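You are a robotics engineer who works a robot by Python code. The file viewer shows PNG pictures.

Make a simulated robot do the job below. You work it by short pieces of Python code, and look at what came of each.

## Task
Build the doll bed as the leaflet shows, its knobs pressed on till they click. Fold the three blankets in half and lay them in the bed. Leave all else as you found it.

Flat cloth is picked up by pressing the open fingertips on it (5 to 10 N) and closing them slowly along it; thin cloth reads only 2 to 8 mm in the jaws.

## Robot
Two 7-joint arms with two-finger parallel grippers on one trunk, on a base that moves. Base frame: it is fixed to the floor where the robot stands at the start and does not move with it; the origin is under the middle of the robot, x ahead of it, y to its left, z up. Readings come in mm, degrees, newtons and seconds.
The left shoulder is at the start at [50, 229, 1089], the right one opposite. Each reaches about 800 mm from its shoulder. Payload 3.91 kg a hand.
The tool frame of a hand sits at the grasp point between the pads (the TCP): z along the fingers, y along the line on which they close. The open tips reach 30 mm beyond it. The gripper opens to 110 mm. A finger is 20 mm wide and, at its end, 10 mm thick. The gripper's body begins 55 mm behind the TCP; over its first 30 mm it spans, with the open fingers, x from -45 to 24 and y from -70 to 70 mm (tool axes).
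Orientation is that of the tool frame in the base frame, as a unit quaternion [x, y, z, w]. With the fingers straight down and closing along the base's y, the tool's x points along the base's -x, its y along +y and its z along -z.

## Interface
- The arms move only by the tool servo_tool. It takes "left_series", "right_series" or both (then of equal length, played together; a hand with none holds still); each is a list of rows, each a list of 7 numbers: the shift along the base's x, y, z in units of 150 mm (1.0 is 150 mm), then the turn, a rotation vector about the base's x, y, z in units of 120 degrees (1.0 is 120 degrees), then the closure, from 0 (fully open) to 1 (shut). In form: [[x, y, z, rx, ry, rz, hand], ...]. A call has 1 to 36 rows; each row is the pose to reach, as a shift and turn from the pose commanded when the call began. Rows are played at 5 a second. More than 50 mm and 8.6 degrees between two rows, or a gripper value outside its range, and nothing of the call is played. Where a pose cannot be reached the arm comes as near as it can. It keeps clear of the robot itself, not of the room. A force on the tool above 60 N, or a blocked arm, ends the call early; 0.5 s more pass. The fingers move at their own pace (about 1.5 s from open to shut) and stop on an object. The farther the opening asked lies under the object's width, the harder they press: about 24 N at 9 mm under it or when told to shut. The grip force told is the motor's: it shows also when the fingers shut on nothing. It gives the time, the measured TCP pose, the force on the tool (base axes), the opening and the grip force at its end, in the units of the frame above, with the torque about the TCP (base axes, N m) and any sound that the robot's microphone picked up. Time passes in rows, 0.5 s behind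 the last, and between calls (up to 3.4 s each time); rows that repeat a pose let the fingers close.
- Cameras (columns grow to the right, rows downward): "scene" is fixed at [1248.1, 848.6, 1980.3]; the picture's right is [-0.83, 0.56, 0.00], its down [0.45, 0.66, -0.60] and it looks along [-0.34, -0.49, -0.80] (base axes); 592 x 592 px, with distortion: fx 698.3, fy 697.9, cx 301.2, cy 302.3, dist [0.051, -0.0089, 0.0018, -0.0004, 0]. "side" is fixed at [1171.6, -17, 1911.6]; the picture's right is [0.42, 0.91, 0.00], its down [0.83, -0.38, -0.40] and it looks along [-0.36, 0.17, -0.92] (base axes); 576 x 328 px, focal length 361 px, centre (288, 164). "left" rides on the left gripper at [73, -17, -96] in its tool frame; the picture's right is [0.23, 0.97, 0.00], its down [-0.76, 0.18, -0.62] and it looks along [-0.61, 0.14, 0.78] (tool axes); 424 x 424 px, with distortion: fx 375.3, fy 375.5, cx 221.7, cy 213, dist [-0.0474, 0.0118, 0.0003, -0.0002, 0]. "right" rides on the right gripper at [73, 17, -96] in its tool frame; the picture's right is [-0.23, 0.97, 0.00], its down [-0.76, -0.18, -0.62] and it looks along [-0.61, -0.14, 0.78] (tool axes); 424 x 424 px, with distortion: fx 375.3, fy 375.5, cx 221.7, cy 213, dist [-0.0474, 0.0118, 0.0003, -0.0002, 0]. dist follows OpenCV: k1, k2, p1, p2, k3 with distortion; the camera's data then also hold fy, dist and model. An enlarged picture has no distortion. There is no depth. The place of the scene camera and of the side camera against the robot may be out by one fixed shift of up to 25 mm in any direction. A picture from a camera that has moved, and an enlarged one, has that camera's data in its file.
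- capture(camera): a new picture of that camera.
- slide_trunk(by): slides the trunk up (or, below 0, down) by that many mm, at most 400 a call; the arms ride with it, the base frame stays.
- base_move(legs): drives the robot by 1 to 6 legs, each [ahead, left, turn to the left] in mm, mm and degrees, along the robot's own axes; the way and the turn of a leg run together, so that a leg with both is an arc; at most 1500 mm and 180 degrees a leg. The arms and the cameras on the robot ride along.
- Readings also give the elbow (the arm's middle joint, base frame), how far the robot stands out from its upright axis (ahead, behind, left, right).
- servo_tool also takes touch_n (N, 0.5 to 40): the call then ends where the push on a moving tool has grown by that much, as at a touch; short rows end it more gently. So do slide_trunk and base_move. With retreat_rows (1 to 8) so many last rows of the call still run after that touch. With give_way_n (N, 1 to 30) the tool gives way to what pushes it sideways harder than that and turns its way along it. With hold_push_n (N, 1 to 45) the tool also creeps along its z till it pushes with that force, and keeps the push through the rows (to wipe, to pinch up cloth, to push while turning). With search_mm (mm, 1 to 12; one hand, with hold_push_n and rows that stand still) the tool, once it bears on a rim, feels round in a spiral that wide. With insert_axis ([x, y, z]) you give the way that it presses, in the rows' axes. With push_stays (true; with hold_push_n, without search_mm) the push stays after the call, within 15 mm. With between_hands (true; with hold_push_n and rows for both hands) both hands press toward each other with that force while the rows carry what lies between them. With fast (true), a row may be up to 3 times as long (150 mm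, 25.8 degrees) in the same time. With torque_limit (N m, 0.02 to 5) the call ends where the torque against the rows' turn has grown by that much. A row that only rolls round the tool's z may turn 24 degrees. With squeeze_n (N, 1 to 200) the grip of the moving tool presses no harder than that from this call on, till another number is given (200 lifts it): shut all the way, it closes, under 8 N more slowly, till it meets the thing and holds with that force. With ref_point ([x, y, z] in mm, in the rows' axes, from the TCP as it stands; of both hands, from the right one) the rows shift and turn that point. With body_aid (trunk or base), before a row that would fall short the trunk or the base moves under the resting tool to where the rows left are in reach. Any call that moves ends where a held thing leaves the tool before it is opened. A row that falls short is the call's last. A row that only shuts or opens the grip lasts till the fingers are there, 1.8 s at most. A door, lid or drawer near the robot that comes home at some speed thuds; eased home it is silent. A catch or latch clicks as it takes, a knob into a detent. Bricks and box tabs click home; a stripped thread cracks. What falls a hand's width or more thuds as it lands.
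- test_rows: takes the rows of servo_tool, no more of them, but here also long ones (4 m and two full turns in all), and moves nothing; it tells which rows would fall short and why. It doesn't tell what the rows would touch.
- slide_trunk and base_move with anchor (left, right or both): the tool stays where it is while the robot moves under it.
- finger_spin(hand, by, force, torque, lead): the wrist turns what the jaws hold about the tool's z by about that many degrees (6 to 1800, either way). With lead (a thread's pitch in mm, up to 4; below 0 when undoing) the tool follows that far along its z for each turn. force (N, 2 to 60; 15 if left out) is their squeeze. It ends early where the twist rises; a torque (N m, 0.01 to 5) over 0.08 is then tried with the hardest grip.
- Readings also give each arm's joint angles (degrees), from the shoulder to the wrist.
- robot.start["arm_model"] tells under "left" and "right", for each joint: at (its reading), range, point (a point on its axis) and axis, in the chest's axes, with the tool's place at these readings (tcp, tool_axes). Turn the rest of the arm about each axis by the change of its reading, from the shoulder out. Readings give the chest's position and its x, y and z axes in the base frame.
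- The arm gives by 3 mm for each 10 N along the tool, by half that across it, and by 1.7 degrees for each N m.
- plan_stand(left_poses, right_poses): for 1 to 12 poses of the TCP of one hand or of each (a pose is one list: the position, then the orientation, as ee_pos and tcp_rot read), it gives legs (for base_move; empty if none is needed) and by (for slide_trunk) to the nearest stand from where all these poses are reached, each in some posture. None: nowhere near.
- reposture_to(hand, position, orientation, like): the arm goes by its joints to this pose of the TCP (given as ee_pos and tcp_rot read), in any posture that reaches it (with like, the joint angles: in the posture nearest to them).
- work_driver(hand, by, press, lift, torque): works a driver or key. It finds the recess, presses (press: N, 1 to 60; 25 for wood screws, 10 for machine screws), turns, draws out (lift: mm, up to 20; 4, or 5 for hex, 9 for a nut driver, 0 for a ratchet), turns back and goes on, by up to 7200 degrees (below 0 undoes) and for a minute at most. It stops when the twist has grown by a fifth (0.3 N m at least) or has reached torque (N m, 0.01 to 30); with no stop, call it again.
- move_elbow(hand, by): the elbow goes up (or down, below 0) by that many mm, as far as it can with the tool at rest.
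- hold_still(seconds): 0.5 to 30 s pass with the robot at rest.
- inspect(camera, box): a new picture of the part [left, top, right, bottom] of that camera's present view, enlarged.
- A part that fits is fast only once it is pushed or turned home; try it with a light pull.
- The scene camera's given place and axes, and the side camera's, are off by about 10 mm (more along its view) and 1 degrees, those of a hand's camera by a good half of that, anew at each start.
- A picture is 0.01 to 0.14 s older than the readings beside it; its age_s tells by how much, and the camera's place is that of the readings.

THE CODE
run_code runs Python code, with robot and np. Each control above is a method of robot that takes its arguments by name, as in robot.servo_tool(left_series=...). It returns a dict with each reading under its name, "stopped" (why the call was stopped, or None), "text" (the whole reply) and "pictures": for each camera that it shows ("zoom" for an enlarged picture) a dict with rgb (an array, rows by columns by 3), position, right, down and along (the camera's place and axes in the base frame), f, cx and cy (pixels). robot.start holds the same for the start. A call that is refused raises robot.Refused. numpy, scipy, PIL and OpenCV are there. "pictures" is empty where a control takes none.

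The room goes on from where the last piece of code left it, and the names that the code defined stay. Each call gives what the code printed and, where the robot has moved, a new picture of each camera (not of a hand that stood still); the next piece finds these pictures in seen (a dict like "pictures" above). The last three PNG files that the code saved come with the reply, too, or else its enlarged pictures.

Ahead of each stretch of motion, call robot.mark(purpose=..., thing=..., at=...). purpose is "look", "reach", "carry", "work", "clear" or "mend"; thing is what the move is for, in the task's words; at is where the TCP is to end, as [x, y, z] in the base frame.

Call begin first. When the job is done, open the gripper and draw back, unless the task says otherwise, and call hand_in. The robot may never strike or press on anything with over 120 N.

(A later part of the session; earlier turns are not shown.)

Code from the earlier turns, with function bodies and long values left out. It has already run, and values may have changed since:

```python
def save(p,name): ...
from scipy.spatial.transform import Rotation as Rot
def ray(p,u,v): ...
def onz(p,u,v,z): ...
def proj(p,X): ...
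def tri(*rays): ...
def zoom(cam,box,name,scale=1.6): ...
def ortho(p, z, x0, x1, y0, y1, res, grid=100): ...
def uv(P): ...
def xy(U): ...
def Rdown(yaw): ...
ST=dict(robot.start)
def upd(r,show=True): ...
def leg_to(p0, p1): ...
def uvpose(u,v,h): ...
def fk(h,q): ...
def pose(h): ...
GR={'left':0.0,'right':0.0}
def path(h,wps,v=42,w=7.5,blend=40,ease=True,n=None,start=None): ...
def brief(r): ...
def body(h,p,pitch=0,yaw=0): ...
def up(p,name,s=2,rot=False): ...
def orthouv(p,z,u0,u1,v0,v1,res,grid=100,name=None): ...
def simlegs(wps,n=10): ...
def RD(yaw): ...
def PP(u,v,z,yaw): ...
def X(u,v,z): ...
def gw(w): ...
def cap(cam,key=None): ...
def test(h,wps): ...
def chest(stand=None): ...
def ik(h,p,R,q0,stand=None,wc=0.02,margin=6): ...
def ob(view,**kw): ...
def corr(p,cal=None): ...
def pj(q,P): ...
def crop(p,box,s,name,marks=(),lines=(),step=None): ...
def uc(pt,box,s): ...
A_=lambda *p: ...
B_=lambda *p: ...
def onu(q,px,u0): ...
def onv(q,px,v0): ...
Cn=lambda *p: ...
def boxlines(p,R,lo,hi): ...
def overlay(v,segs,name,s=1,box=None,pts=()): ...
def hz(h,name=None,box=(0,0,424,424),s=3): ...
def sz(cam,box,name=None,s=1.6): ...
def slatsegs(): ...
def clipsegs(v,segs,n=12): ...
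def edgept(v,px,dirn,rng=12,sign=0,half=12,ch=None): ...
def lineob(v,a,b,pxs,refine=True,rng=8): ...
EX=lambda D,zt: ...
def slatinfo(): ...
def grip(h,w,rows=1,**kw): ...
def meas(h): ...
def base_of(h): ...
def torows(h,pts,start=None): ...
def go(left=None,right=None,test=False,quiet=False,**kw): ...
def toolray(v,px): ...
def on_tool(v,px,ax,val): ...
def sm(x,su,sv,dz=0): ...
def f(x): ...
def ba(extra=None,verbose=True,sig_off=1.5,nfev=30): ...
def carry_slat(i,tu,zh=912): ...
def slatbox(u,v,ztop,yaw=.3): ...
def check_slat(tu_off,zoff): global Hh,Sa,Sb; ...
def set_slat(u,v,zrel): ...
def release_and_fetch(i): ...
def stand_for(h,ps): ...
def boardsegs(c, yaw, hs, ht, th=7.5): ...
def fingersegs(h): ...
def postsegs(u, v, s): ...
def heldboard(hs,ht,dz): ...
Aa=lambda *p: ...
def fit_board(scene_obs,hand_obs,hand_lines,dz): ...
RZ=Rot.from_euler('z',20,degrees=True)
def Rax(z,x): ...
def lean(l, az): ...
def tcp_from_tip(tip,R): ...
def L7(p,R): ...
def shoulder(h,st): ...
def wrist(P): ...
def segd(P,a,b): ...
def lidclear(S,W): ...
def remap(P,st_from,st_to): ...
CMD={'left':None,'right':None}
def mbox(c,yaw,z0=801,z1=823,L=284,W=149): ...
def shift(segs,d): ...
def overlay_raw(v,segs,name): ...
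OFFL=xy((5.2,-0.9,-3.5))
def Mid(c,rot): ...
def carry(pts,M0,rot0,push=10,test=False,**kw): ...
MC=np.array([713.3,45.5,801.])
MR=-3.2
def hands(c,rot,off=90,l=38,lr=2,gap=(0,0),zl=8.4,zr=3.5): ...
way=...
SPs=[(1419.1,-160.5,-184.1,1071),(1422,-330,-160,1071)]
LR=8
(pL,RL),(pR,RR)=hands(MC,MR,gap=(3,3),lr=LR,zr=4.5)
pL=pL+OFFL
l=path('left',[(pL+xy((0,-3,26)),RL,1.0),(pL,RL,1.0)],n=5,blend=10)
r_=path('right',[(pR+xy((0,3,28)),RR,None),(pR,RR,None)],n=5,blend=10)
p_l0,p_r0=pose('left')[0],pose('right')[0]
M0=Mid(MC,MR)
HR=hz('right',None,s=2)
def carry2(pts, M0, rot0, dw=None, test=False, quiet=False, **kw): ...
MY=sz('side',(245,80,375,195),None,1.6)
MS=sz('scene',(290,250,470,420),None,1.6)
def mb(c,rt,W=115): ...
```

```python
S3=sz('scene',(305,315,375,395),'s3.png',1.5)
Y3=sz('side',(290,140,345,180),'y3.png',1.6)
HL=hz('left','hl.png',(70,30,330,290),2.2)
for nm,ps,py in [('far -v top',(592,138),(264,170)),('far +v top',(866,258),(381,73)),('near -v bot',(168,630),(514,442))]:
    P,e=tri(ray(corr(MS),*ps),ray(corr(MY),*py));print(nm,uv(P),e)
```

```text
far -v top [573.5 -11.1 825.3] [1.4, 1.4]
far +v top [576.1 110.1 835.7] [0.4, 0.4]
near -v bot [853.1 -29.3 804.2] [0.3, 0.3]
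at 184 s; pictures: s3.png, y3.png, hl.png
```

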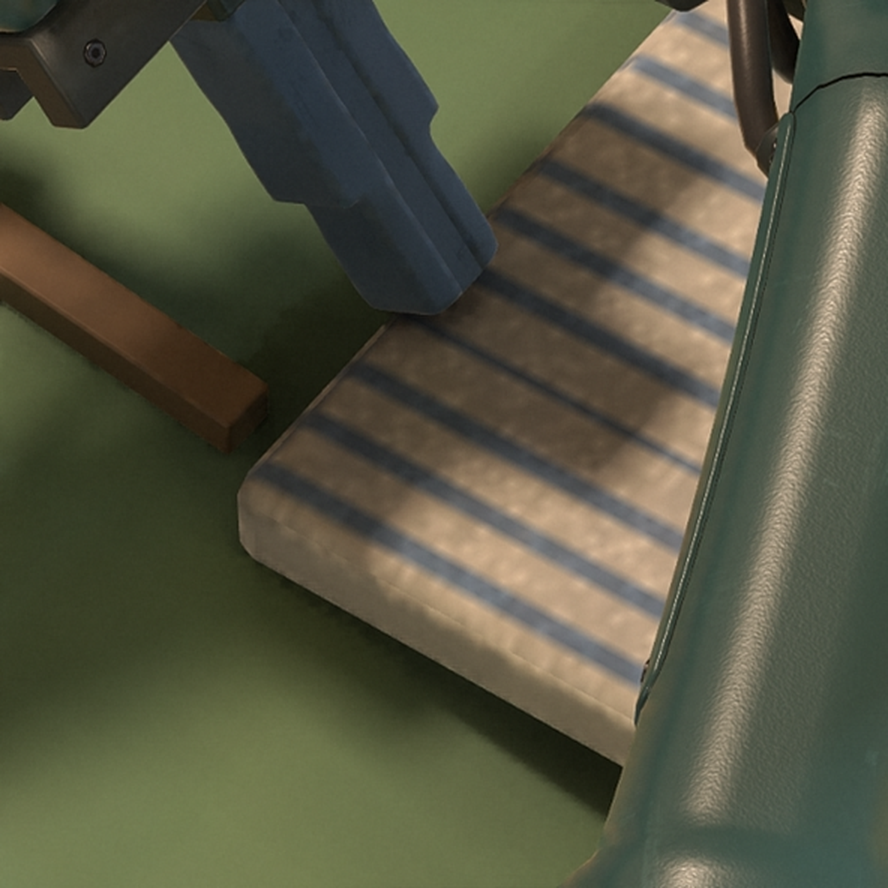

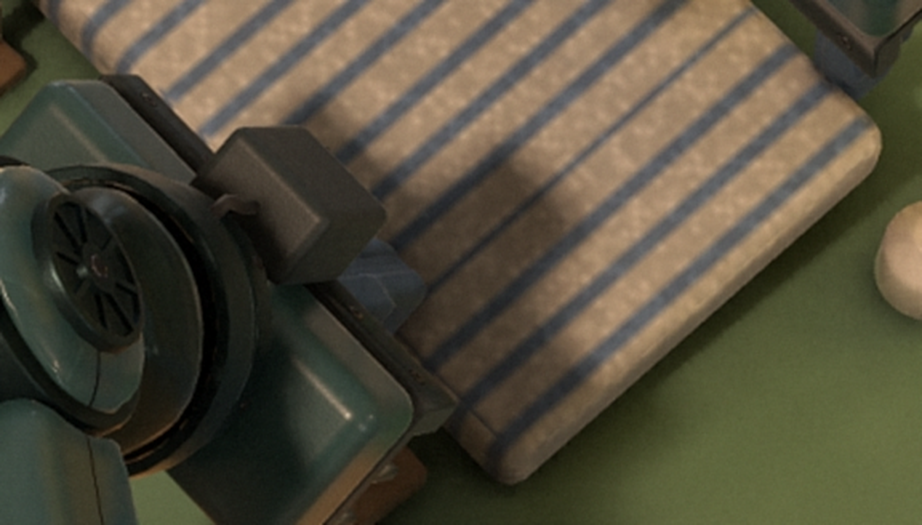

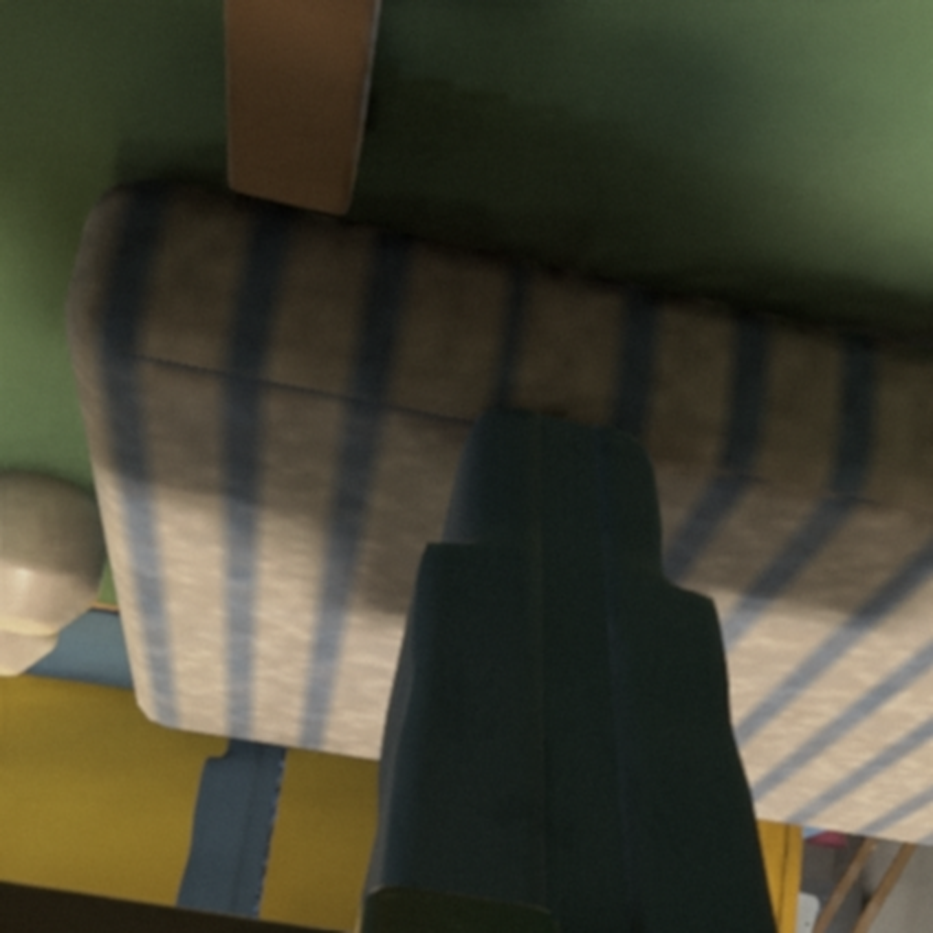

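```python
def hands2(c,rot,W=149,off=90,l=24,a=0,lr=8,gap=(0,0),zl=0.7,zr=4.5):
    Rm=Rot.from_euler('z',rot,degrees=True);Rw=RZ*Rm*RZ.inv()
    Rr=Rax(lean(lr,-90),[0,-1,0]);Rl=RZ*Rot.from_euler('y',a,degrees=True)*RZ.inv()*Rax(lean(l,-90),[0,-1,0])
    Ru=RZ.inv()*Rl;cs=np.array([Ru.apply([x,y,0]) for x in(-10,10) for y in(-10,10)])
    tr=np.array(c)+Rm.apply([off,W/2+10+15*np.sin(np.radians(max(lr,0)))+gap[1],zr]);tl=np.array(c)+Rm.apply([off,-W/2-cs[:,1].max()-gap[0],zl-cs[:,2].min()])
    return (tcp_from_tip(tl,Rw*Rl),Rw*Rl),(tcp_from_tip(tr,Rw*Rr),Rw*Rr)
def qclear(pL,RL,pR,RR):
    def pts(p,R,bx):
        o=[]
        for lo,hi in bx:
            g=np.stack(np.meshgrid(*[np.linspace(lo[i],hi[i],max(2,int((hi[i]-lo[i])/8)+1)) for i in range(3)]),-1).reshape(-1,3);o.append(p+R.apply(g))
        return np.vstack(o)
    body=[((-24,-70,-100),(24,70,-55)),((-45,-20,-110),(-24,20,-55)),((-42,-42,-260),(42,42,-100))]
    A=pts(pL,RL,body);B=pts(pR,RR,body+[((64,3,-125),(93,35,-87))])
    from scipy.spatial import cKDTree
    return round(float(cKDTree(A).query(B)[0].min()))
print('now',qclear(*pose('left'),*pose('right')))
for l_,a_,lr_ in((38,0,8),(28,0,8),(24,0,8),(24,8,8),(20,8,6),(24,0,4)):
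    ql,qr=np.array(ST['left_joint angles']),np.array(ST['right_joint angles']);print('l',l_,'a',a_,'lr',lr_)
    for i,(c,rt,k) in enumerate(way):
        (a,Ra),(b,Rb)=hands2(c,rt,W=155 if i==0 else 122,l=l_,a=a_,lr=lr_)
        ql,e1,el=ik('left',a,Ra,ql,stand=SPs[k]);qr,e2,er=ik('right',b,Rb,qr,stand=SPs[k])
        if i in(0,1,3,5,6): print('  ',c,rt,'L',np.round(ql),round(e1,1),'R',np.round(qr),round(e2,1),'clear',qclear(a,Ra,b,Rb))
```

```text
now 45
l 38 a 0 lr 8
   (713.3, 45.5, 801) -3.2 L [ 80.  -4. -87.  24. 118. -67. -71.] 0.0 R [ 87.  20. -96.  43. -94.  87. -67.] 0.0 clear 84
   (720, 38, 845) 0 L [ 85.   2. -90.  40. 118. -63. -56.] 0.0 R [  98.   18. -113.   47.  -77.   84.  -68.] 0.0 clear 51
   (790, -60, 965) 40 L [108.  20. -99.  97.  85. -54.  38.] 0.0 R [ 112.   15. -115.   51.  -69.   88. -102.] 0.0 clear 51
   (832, -498.5, 975) 90 L [105.   6. -91.  92.  69. -75.  71.] 0.0 R [ 110.    8. -114.   37.  -67.   88. -135.] 0.0 clear 51
   (832, -498.5, 881) 90 L [ 90.   6. -92.  94.  54. -75.  74.] 0.0 R [ 102.   12. -112.   45.  -74.   79. -129.] 0.0 clear 51
l 28 a 0 lr 8
   (713.3, 45.5, 801) -3.2 L [ 83. -15. -83.   8. 107. -74. -72.] 0.9 R [ 87.  20. -96.  43. -94.  87. -67.] 0.0 clear 68
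   (720, 38, 845) 0 L [ 87.  -5. -89.  31. 110. -71. -54.] 0.0 R [  98.   18. -113.   47.  -77.   84.  -68.] 0.0 clear 35
   (790, -60, 965) 40 L [106.  15. -94.  88.  92. -66.  30.] 0.0 R [ 112.   15. -115.   51.  -69.   88. -102.] 0.0 clear 35
   (832, -498.5, 975) 90 L [106.   3. -90.  82.  81. -79.  62.] 0.0 R [ 110.    8. -114.   37.  -67.   88. -135.] 0.0 clear 35
   (832, -498.5, 881) 90 L [ 93.   3. -91.  86.  67. -77.  66.] 0.0 R [ 102.   12. -112.   45.  -74.   79. -129.] 0.0 clear 35
l 24 a 0 lr 8
   (713.3, 45.5, 801) -3.2 L [ 83. -16. -84.   8. 104. -75. -69.] 4.3 R [ 87.  20. -96.  43. -94.  87. -67.] 0.0 clear 62
   (720, 38, 845) 0 L [ 88.  -9. -89.  25. 107. -74. -54.] 0.0 R [  98.   18. -113.   47.  -77.   84.  -68.] 0.0 clear 29
   (790, -60, 965) 40 L [106.  12. -93.  84.  95. -71.  27.] 0.0 R [ 112.   15. -115.   51.  -69.   88. -102.] 0.0 clear 29
   (832, -498.5, 975) 90 L [107.   1. -91.  78.  86. -80.  59.] 0.0 R [ 110.    8. -114.   37.  -67.   88. -135.] 0.0 clear 29
   (832, -498.5, 881) 90 L [ 93.   2. -91.  82.  72. -78.  63.] 0.0 R [ 102.   12. -112.   45.  -74.   79. -129.] 0.0 clear 29
l 24 a 8 lr 8
   (713.3, 45.5, 801) -3.2 L [ 83.  -2. -90.  38. 100. -64. -55.] 0.0 R [ 87.  20. -96.  43. -94.  87. -67.] 0.0 clear 61
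   (720, 38, 845) 0 L [ 88.  -1. -90.  45.  99. -65. -44.] 0.0 R [  98.   18. -113.   47.  -77.   84.  -68.] 0.0 clear 29
   (790, -60, 965) 40 L [105.  10. -91.  86.  86. -76.  30.] 0.0 R [ 112.   15. -115.   51.  -69.   88. -102.] 0.0 clear 29
   (832, -498.5, 975) 90 L [112.  -4. -97.  75.  88. -82.  58.] 0.0 R [ 110.    8. -114.   37.  -67.   88. -135.] 0.0 clear 29
   (832, -498.5, 881) 90 L [ 97.  -3. -96.  79.  73. -81.  62.] 0.0 R [ 102.   12. -112.   45.  -74.   79. -129.] 0.0 clear 29
l 20 a 8 lr 6
   (713.3, 45.5, 801) -3.2 L [ 84.  -5. -90.  34.  97. -66. -53.] 0.0 R [  90.   20. -103.   43.  -86.   84.  -68.] 0.0 clear 59
   (720, 38, 845) 0 L [ 88.  -4. -90.  41.  96. -69. -43.] 0.0 R [  99.   19. -113.   47.  -76.   83.  -69.] 0.0 clear 27
   (790, -60, 965) 40 L [105.   8. -90.  82.  88. -80.  28.] 0.0 R [ 112.   14. -115.   49.  -67.   89. -104.] 0.0 clear 27
   (832, -498.5, 975) 90 L [113.  -6. -99.  70.  94. -83.  54.] 0.0 R [ 109.    6. -114.   32.  -66.   91. -137.] 0.0 clear 27
   (832, -498.5, 881) 90 L [ 98.  -5. -97.  74.  79. -82.  59.] 0.0 R [ 101.   11. -112.   41.  -72.   81. -132.] 0.0 clear 27
l 24 a 0 lr 4
   (713.3, 45.5, 801) -3.2 L [ 83. -16. -84.   8. 104. -75. -69.] 4.3 R [  90.   21. -103.   43.  -84.   83.  -69.] 0.0 clear 69
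   (720, 38, 845) 0 L [ 88.  -9. -89.  25. 107. -74. -54.] 0.0 R [  98.   19. -113.   47.  -74.   83.  -70.] 0.0 clear 37
   (790, -60, 965) 40 L [106.  12. -93.  84.  95. -71.  27.] 0.0 R [ 112.   14. -115.   47.  -65.   90. -106.] 0.0 clear 37
   (832, -498.5, 975) 90 L [107.   1. -91.  78.  86. -80.  59.] 0.0 R [ 107.    4. -114.   25.  -65.   93. -141.] 0.0 clear 37
   (832, -498.5, 881) 90 L [ 93.   2. -91.  82.  72. -78.  63.] 0.0 R [ 100.    9. -113.   37.  -70.   83. -134.] 0.0 clear 37
at 184 s; pictures: none, as the robot has not moved
```

```python
MC=np.array([713.3,45.0,801.]);HK=dict(l=23,a=6,lr=8)
OFFL=xy((5.2,-0.9,-4.0))
(pL,RL),(pR,RR)=hands2(MC,MR,gap=(4,1),zl=0.0,**HK);pL=pL+OFFL
(pL2,_),(pR2,_)=hands2(MC,MR,W=118,zl=0.5,**HK);pL2=pL2+OFFL
print(uv(pL),uv(pR),uv(pL2),uv(pR2))
l=path('left',[(pL+xy((-2,-3,17)),RL,1.0),(pL,RL,1.0)],n=6,blend=6);r_=path('right',[(pR,RR,None)],n=4)
r_+= [r_[-1]]*2
t=go(left=l+[(pL2,RL,1.0)],right=r_+[(pR2,RR,GR['right'])],test=True)
if 'every row' in t['text']:
    robot.mark(purpose='mend',thing='mattress',at=[float(x) for x in pL])
    go(left=l,right=r_,touch_n=9)
    S3=sz('scene',(305,315,375,395),None,1.5);overlay(S3,mbox(MC,MR)+shift(fingersegs('left'),-OFFL),'s3.png')
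    HL=hz('left','hl.png',(70,30,330,290),2.2)
    MY=sz('side',(245,80,375,195),None,1.6);overlay(MY,mbox(MC,MR),'my.png')
```

```text
[805.7 -60.4 829.4] [807.8 123.3 835.2] [806.8 -40.9 829.9] [806.9 106.8 835.2]
7 every row is in reach
t=185.5 stopped=stopped in row 5 (left hand): the force on the tool changed by as much as was asked; the commanded pose now lies on the row's line, as far along as the tool got
 left uv[804.7 -56.6 846.1] zax[-0.07, 0.422, -0.904] yax[-0.993, 0.052, 0.101] F[0.5 0.8 3.2] T[0.03, 0.07, 0.04] w0.0 gf17.5 q[ 83  -3 -86  35  99 -67 -56] elb[1051.  -325.2 1036.2]
 right uv[807.2 119.9 835.7] zax[0.006, 0.143, -0.99] yax[-0.999, 0.05, 0.001] F[-0.1  0.   0. ] T[0.0, -0.02, 0.0] w49.0 gf0.0 q[  80   18  -74   42 -114   94  -69] elb[1095.9  171.6 1023. ]
 base uv[1419.1 -160.5] hd -184.1 chest z 1071
 left joints allow a turn about the tool's z of: [110.0, -230.0] | right joints allow a turn about the tool's z of: [250.0, -100.0] | stops so far: 1 | stopped in row 5 (left hand): the force on the tool changed by as much as was asked; the commanded pose now lies on the row's line, as far along as the tool got
at 185 s; pictures: scene, right, left, side, s3.png, hl.png, my.png
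```

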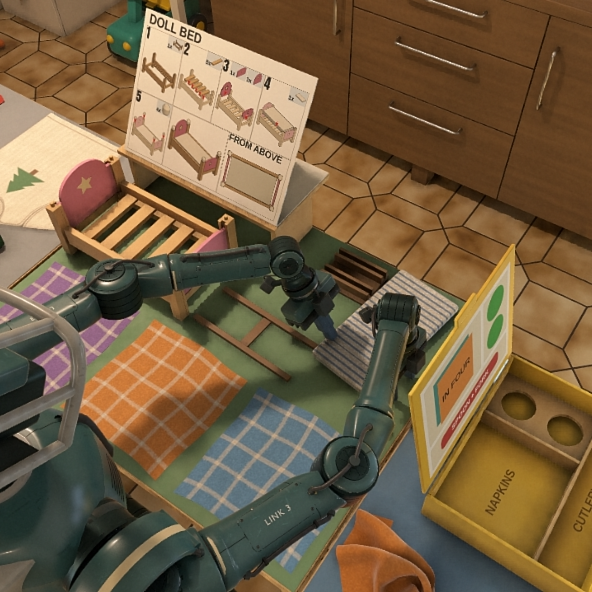

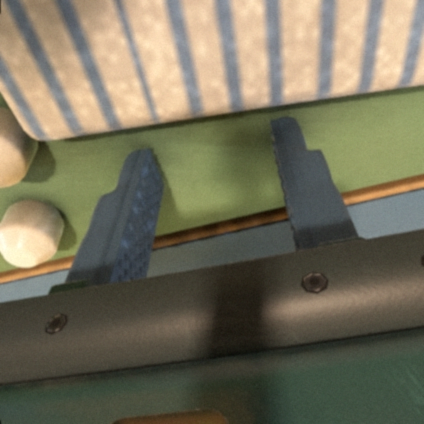

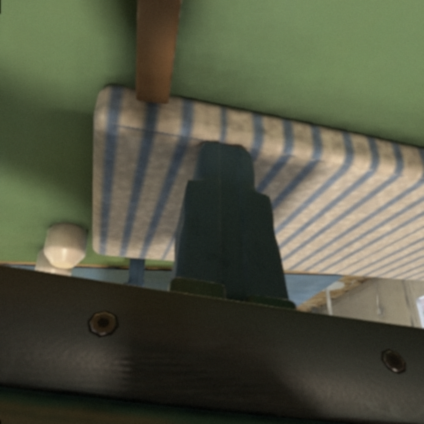

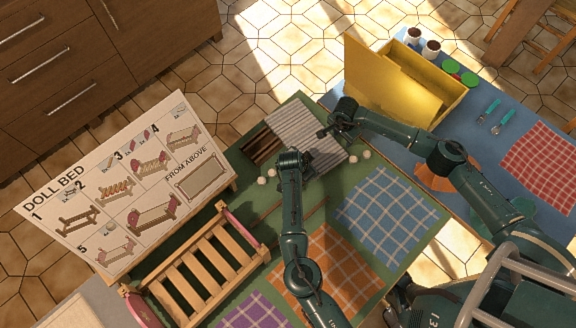

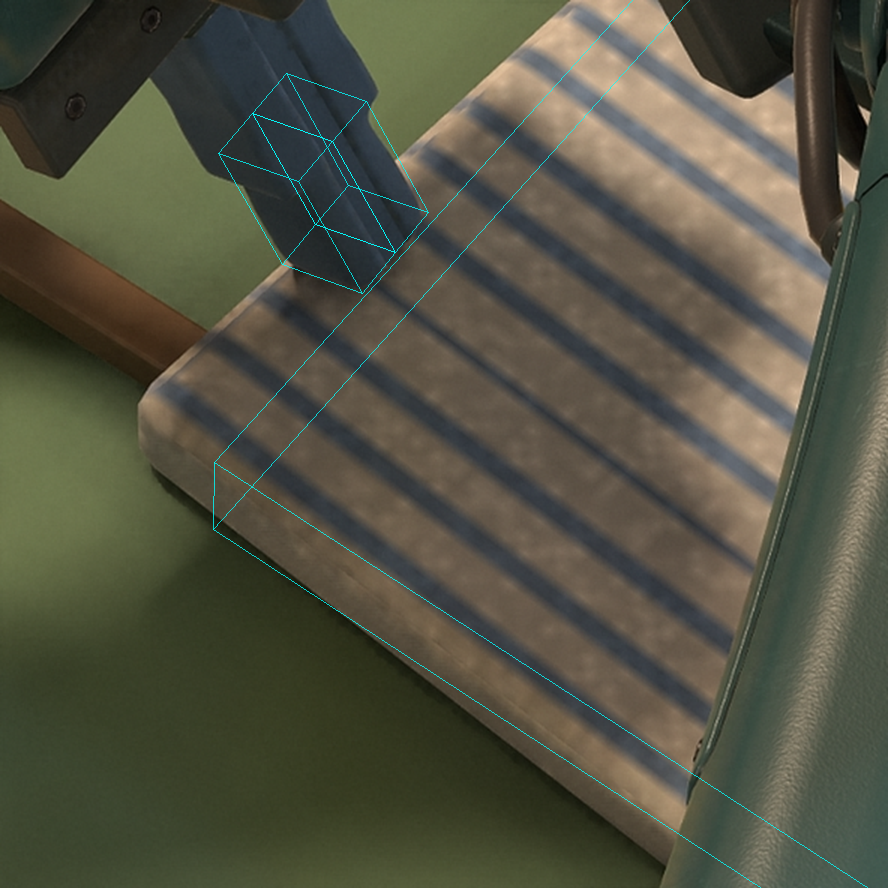

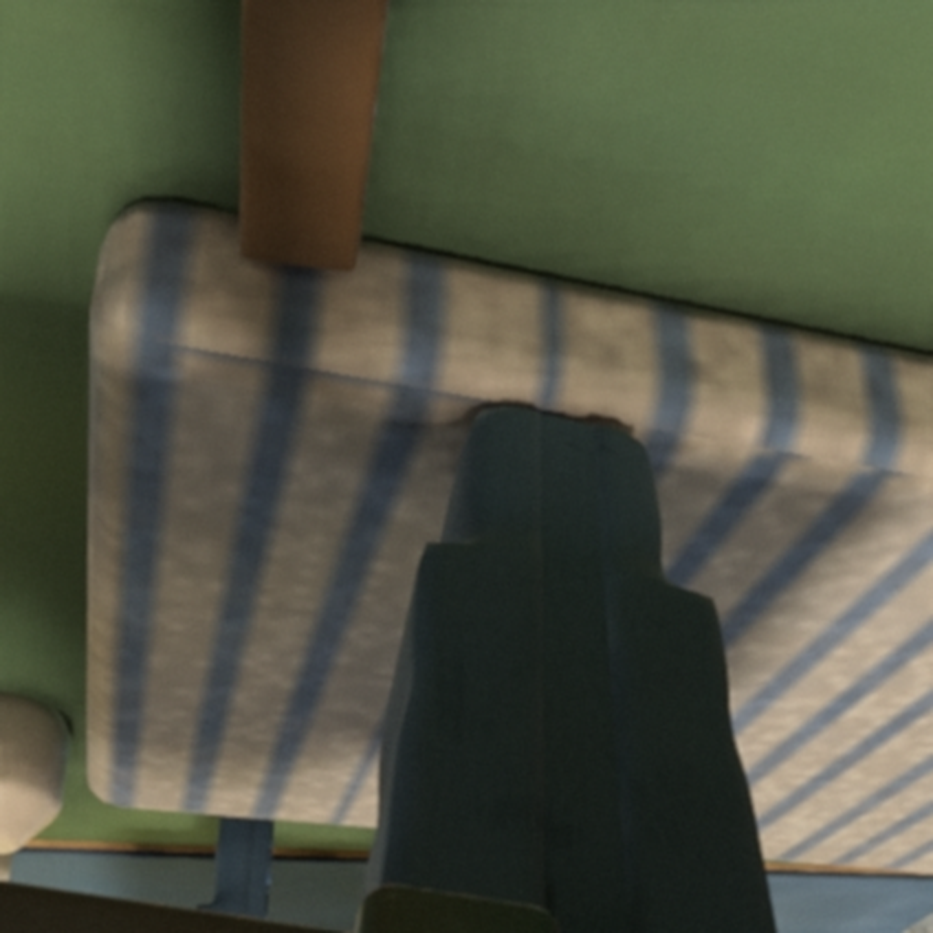

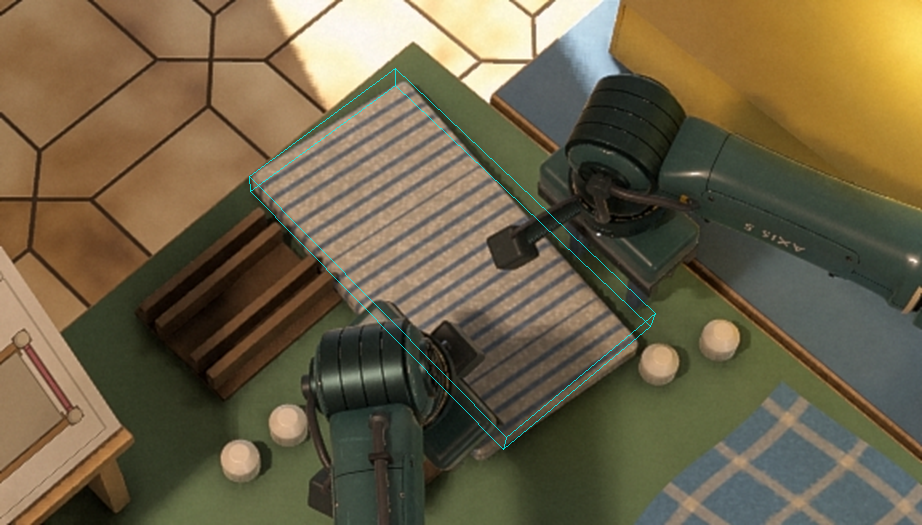

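```python
M2=sz('side',(255,80,375,185),None,1.6);S2=sz('scene',(300,255,480,420),None,1.6)
MC=np.array([717,37.0,801.]);MR=-7.0
overlay(M2,mbox(MC,MR),'my.png');overlay(S2,mbox(MC,MR),'ms.png')
S4=sz('scene',(180,260,340,400),None,1.5)
overlay(S4,[(X(825,-44,809),X(838,-44,809)),(X(914,-52,809),X(927,-52,809))],'s4.png')
```

```text
at 185 s; pictures: my.png, ms.png, s4.png
```

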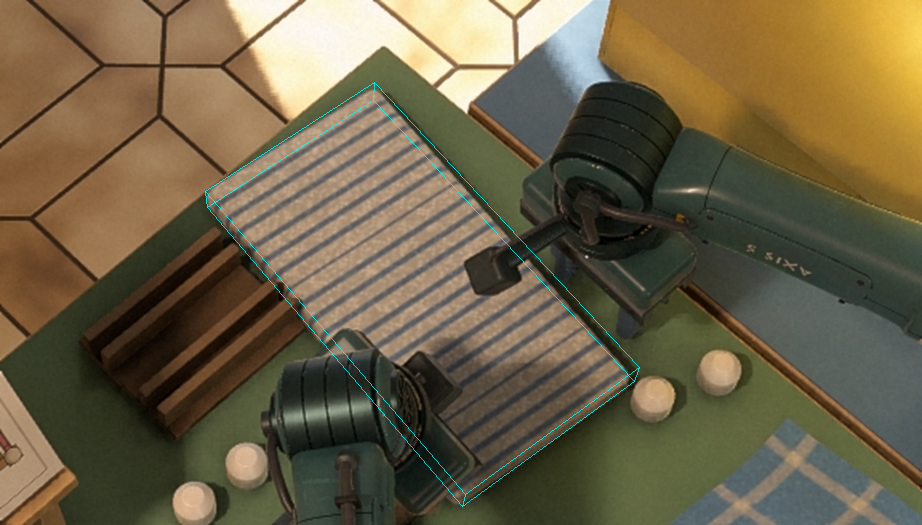

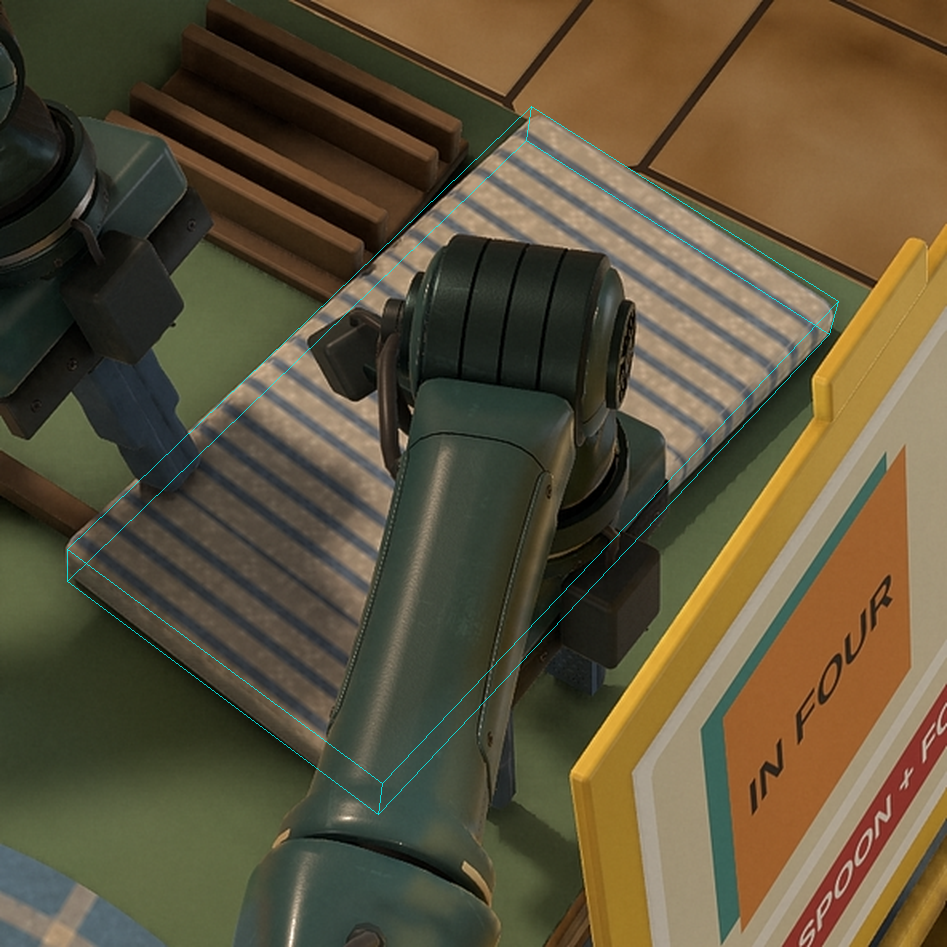

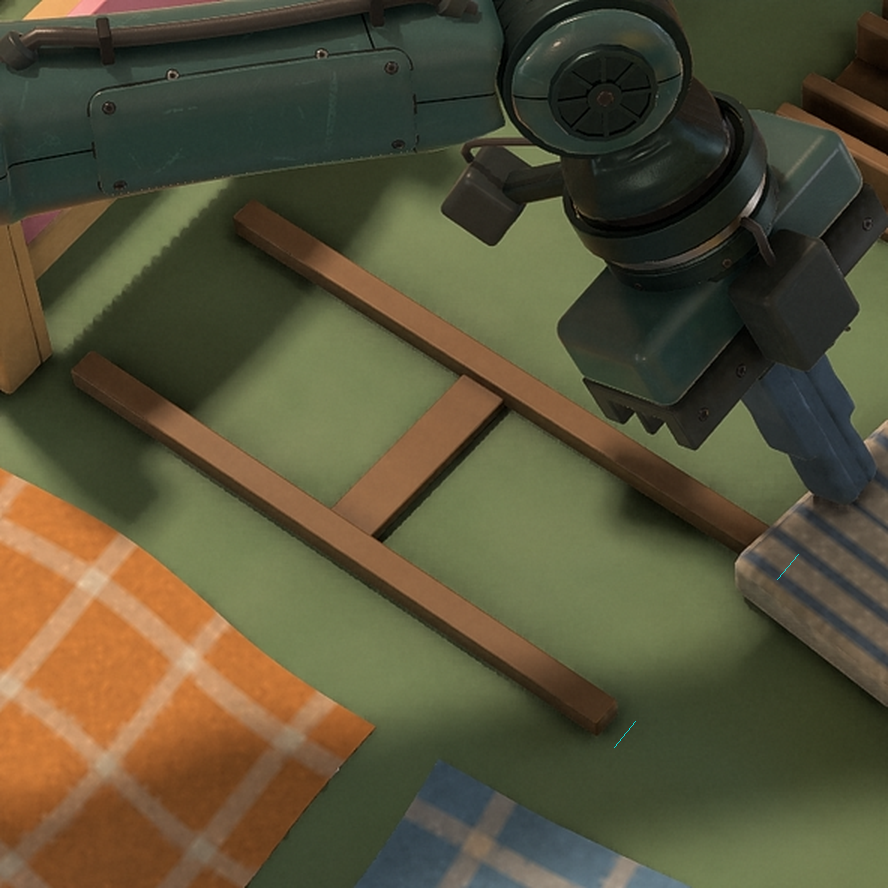

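```python
(pL,RL),(pR,RR)=hands2(MC,MR,gap=(5,2),zl=0.0,**HK);pL=pL+OFFL
print(uv(pL),uv(pR))
p0=pose('left')[0]
l=path('left',[(p0+xy((-1,-3,6)),None,1.0),(pL+xy((0,-2,23)),RL,1.0),(pL+xy((0,0,1.5)),RL,1.0)],n=7,blend=6);r_=path('right',[(pR,RR,None)],n=5)
t=go(left=l,right=r_,test=True)
if 'every row' in t['text']:
    robot.mark(purpose='mend',thing='mattress',at=[float(x) for x in pL])
    go(left=l,right=r_,touch_n=9)
    S3=sz('scene',(295,310,365,390),None,1.5);overlay(S3,mbox(MC,MR)+shift(fingersegs('left'),-OFFL),'s3.png')
    HL=hz('left','hl.png',(70,30,330,290),2.2)
    MY=sz('side',(245,80,375,195),None,1.6);overlay(MY,mbox(MC,MR),'my.png')
```

```text
[802.2 -74.9 829.4] [816.6 109.8 835.2]
7 every row is in reach
t=187.7 stopped=None
 left uv[802.  -76.3 829.7] zax[-0.044, 0.395, -0.917] yax[-0.987, 0.125, 0.101] F[ 0.3 -0.1 -0.4] T[-0.01, 0.07, 0.03] w0.0 gf17.6 q[ 82  -2 -86  34  99 -69 -62] elb[1052.  -328.5 1029.1]
 right uv[816.5 110.8 835.1] zax[0.016, 0.138, -0.99] yax[-0.992, 0.124, 0.001] F[-0.1 -0.1  0.1] T[0.01, -0.01, 0.0] w49.0 gf0.1 q[  79   19  -74   47 -113   96  -61] elb[1099.2  178.7 1019. ]
 base uv[1419.1 -160.5] hd -184.1 chest z 1071
 left joints allow a turn about the tool's z of: [110.0, -230.0] | right joints allow a turn about the tool's z of: [240.0, -110.0] | stops so far: 1
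at 188 s; pictures: scene, right, left, side, s3.png, hl.png, my.png
```

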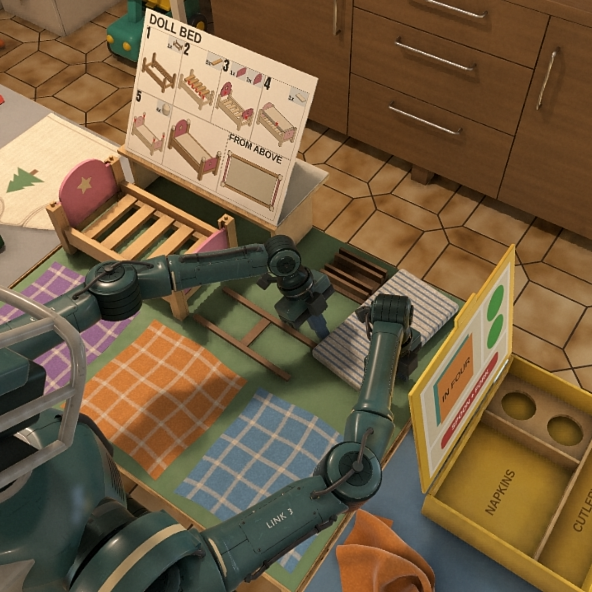

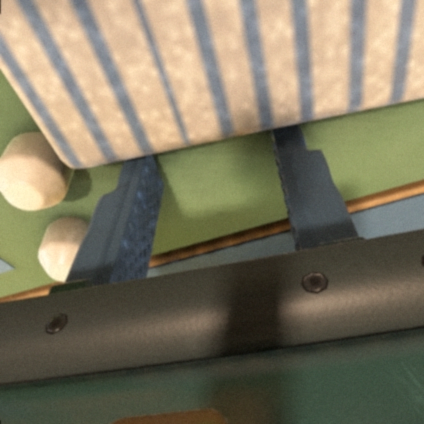

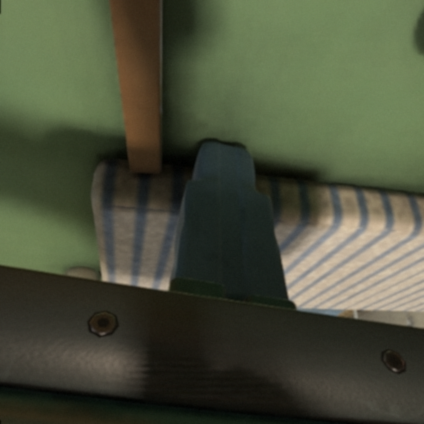

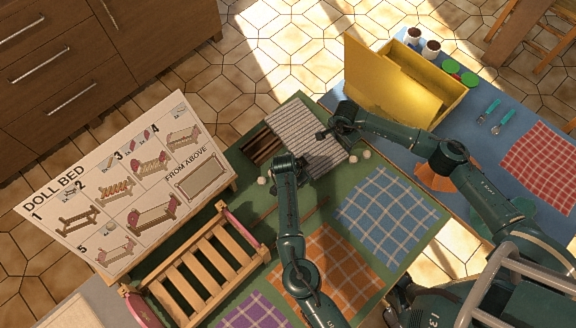

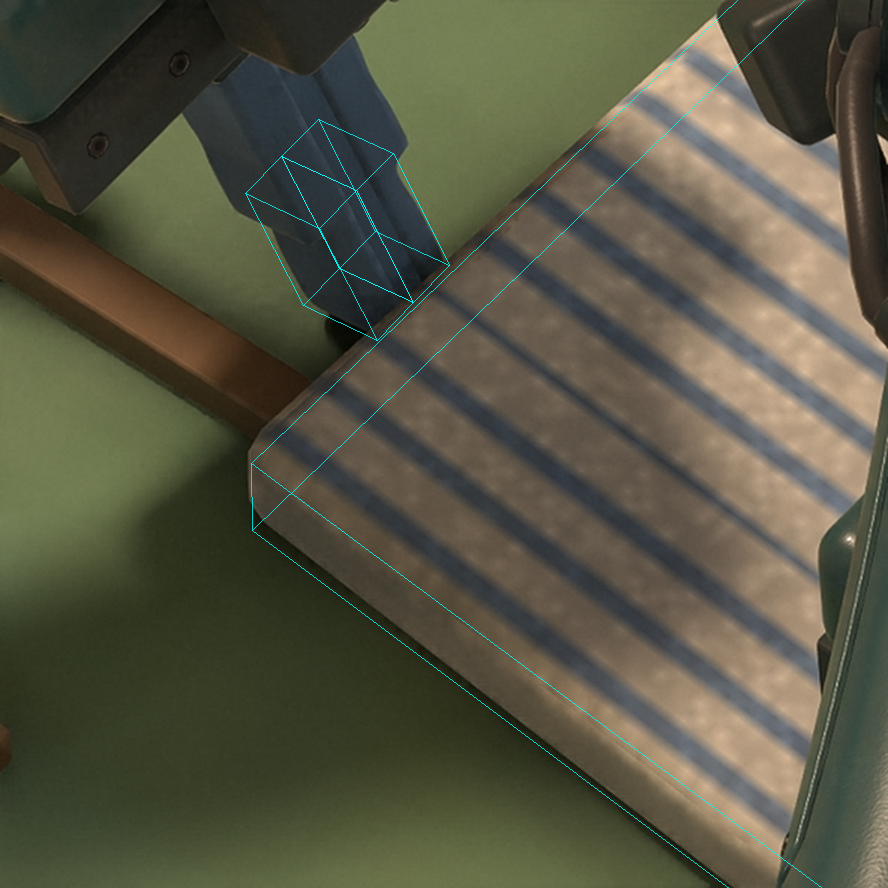

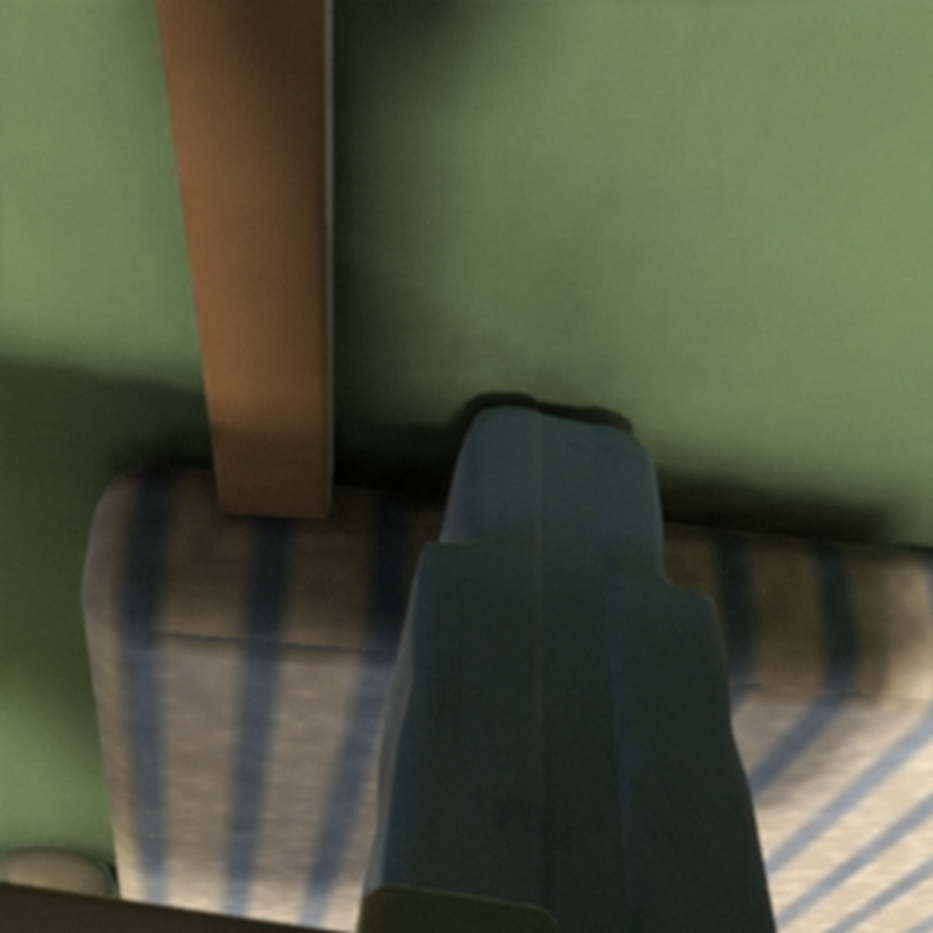

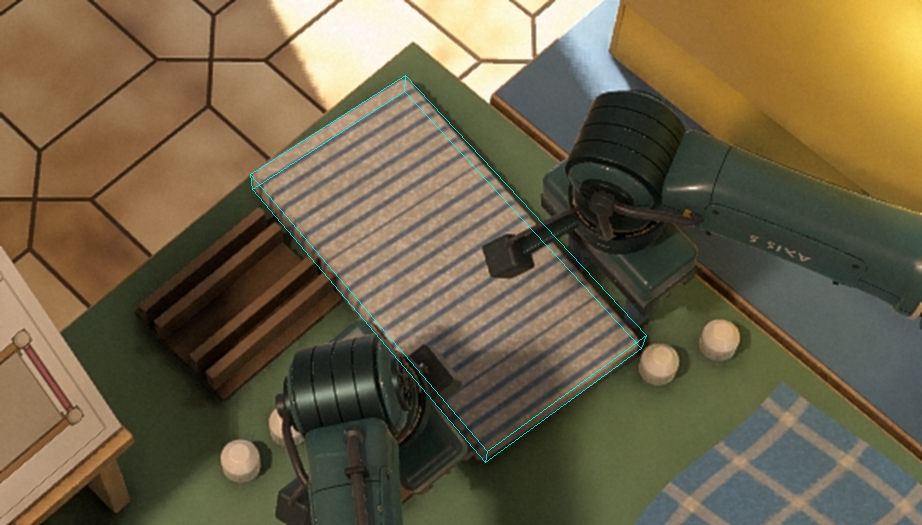

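```python
WS=120
def hp(c,rot,W=None):
    (a,Ra),(b,Rb)=hands2(c,rot,W=W or WS,zl=0.0,**HK)
    Rm=Rot.from_euler('z',rot-MR,degrees=True)
    return (a+OFFL,Ra),(b,Rb)
seq=[(MC,MR,W) for W in (151,145,139,133,128,124,121,120)]+[(MC+[0,0,dz],MR,120) for dz in(2,6,11,16,18)]
def seqgo(seq,test=False,**kw):
    L=[];R_=[]
    for c,rt,W in seq:
        (a,Ra),(b,Rb)=hp(c,rt,W);L.append((a,Ra,GR['left']));R_.append((b,Rb,GR['right']))
    r=go(left=L,right=R_,test=test,**kw)
    if not test: CMD['left']=CMD['right']=None
    return r
t=seqgo(seq,test=True)
if 'every row' in t['text']:
    robot.mark(purpose='carry',thing='mattress',at=[float(x) for x in hp((832,-498.5,884),90)[1][0]])
    seqgo(seq)
    MY=sz('side',(245,80,375,195),None,1.6)
    MS=sz('scene',(290,250,470,420),None,1.6)
    for V,nm in((MY,'my.png'),(MS,'ms.png')): overlay(V,mb(MC+[0,0,18],MR,120)+shift(fingersegs('left'),-OFFL)+fingersegs('right'),nm)
    HL=hz('left','hl.png',(70,30,330,290),2.2)
```

```text
13 every row is in reach
t=190.6 stopped=None
 left uv[803.5 -56.9 847.4] zax[-0.046, 0.393, -0.918] yax[-0.988, 0.118, 0.1] F[ 0.5 -3.2 -0.7] T[-0.08, 0.02, -0.01] w0.0 gf17.5 q[ 84  -6 -84  29  98 -71 -62] elb[1055.5 -307.5 1038. ]
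 right uv[814.1  94.6 853.7] zax[0.022, 0.14, -0.99] yax[-0.992, 0.125, -0.005] F[-0.4  2.8 -0.3] T[0.05, 0.0, -0.08] w49.0 gf0.3 q[  81   17  -74   46 -113   98  -61] elb[1094.2  166.8 1029. ]
 base uv[1419.1 -160.5] hd -184.1 chest z 1071
 left joints allow a turn about the tool's z of: [110.0, -230.0] | right joints allow a turn about the tool's z of: [240.0, -110.0] | stops so far: 1
at 191 s; pictures: scene, right, left, side, my.png, ms.png, hl.png
```

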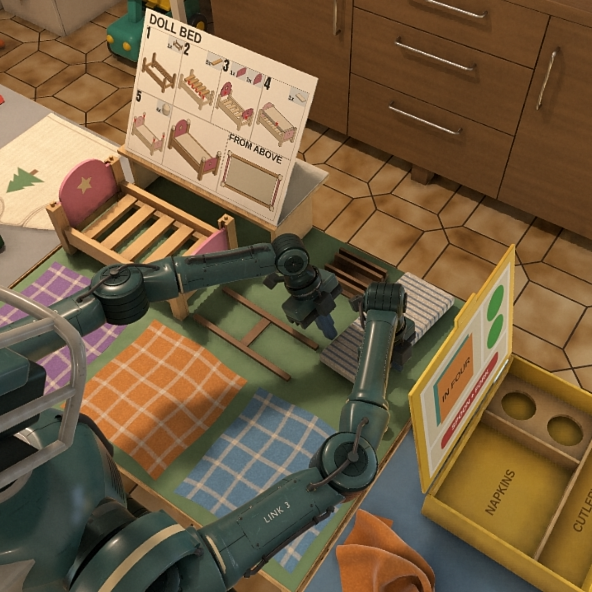

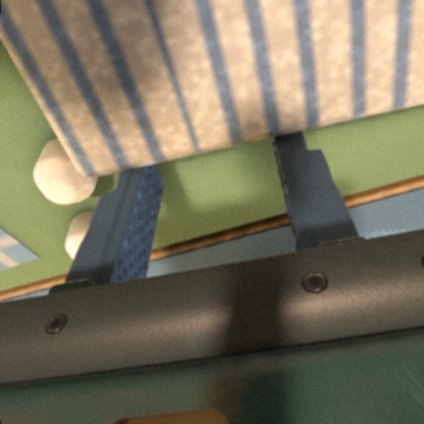

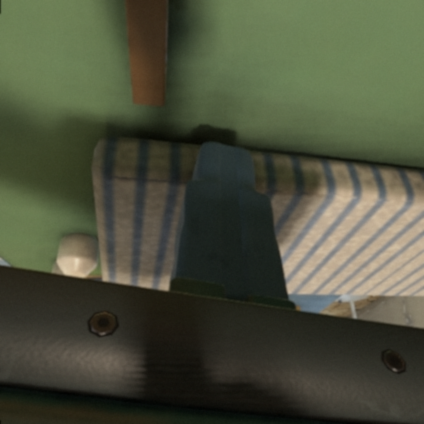

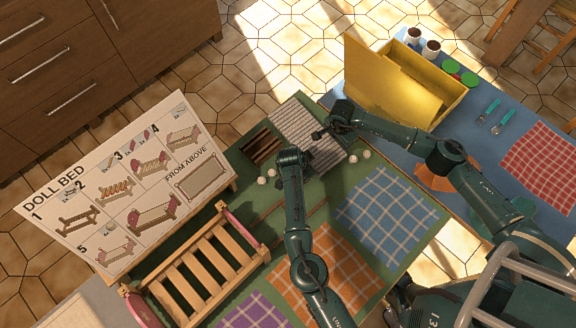

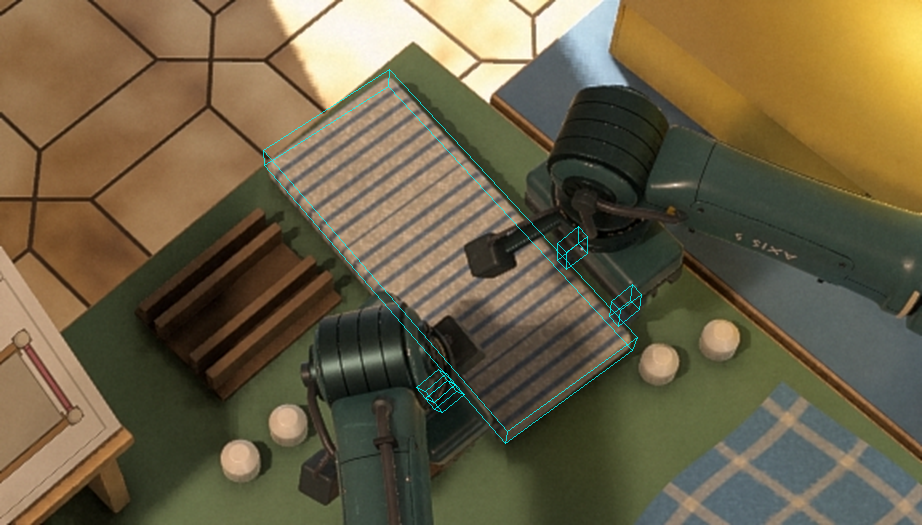

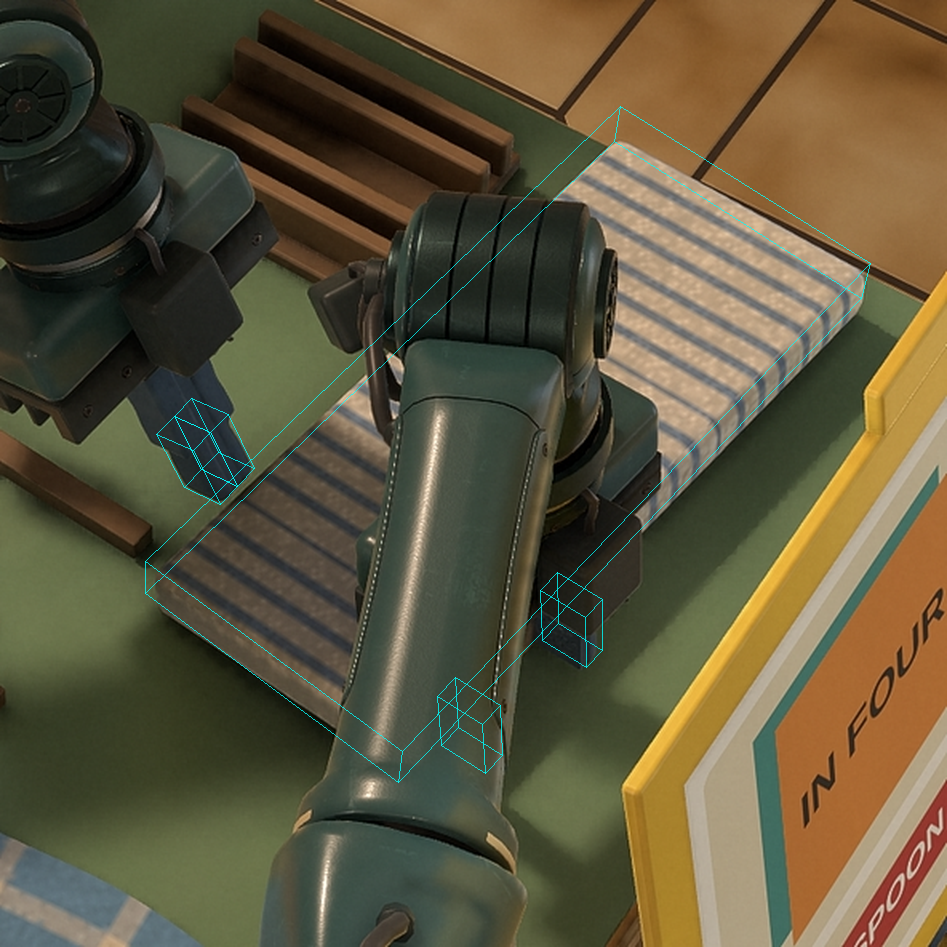

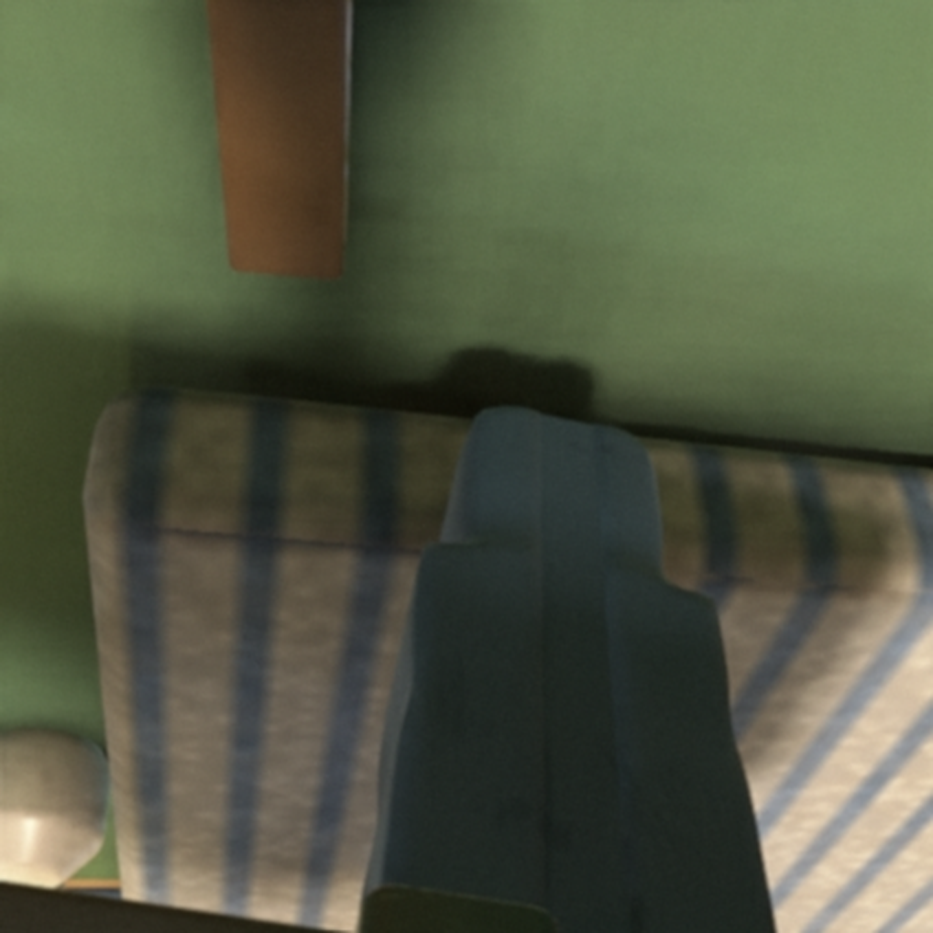

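```python
S3=sz('scene',(300,315,370,395),'s3.png',1.5)
S5=sz('scene',(395,265,470,335),'s5.png',1.5)
Y3=sz('side',(258,85,318,130),'y3.png',1.6)
Y4=sz('side',(295,135,355,180),None,1.6)
```

```text
at 191 s; pictures: s3.png, s5.png, y3.png
```

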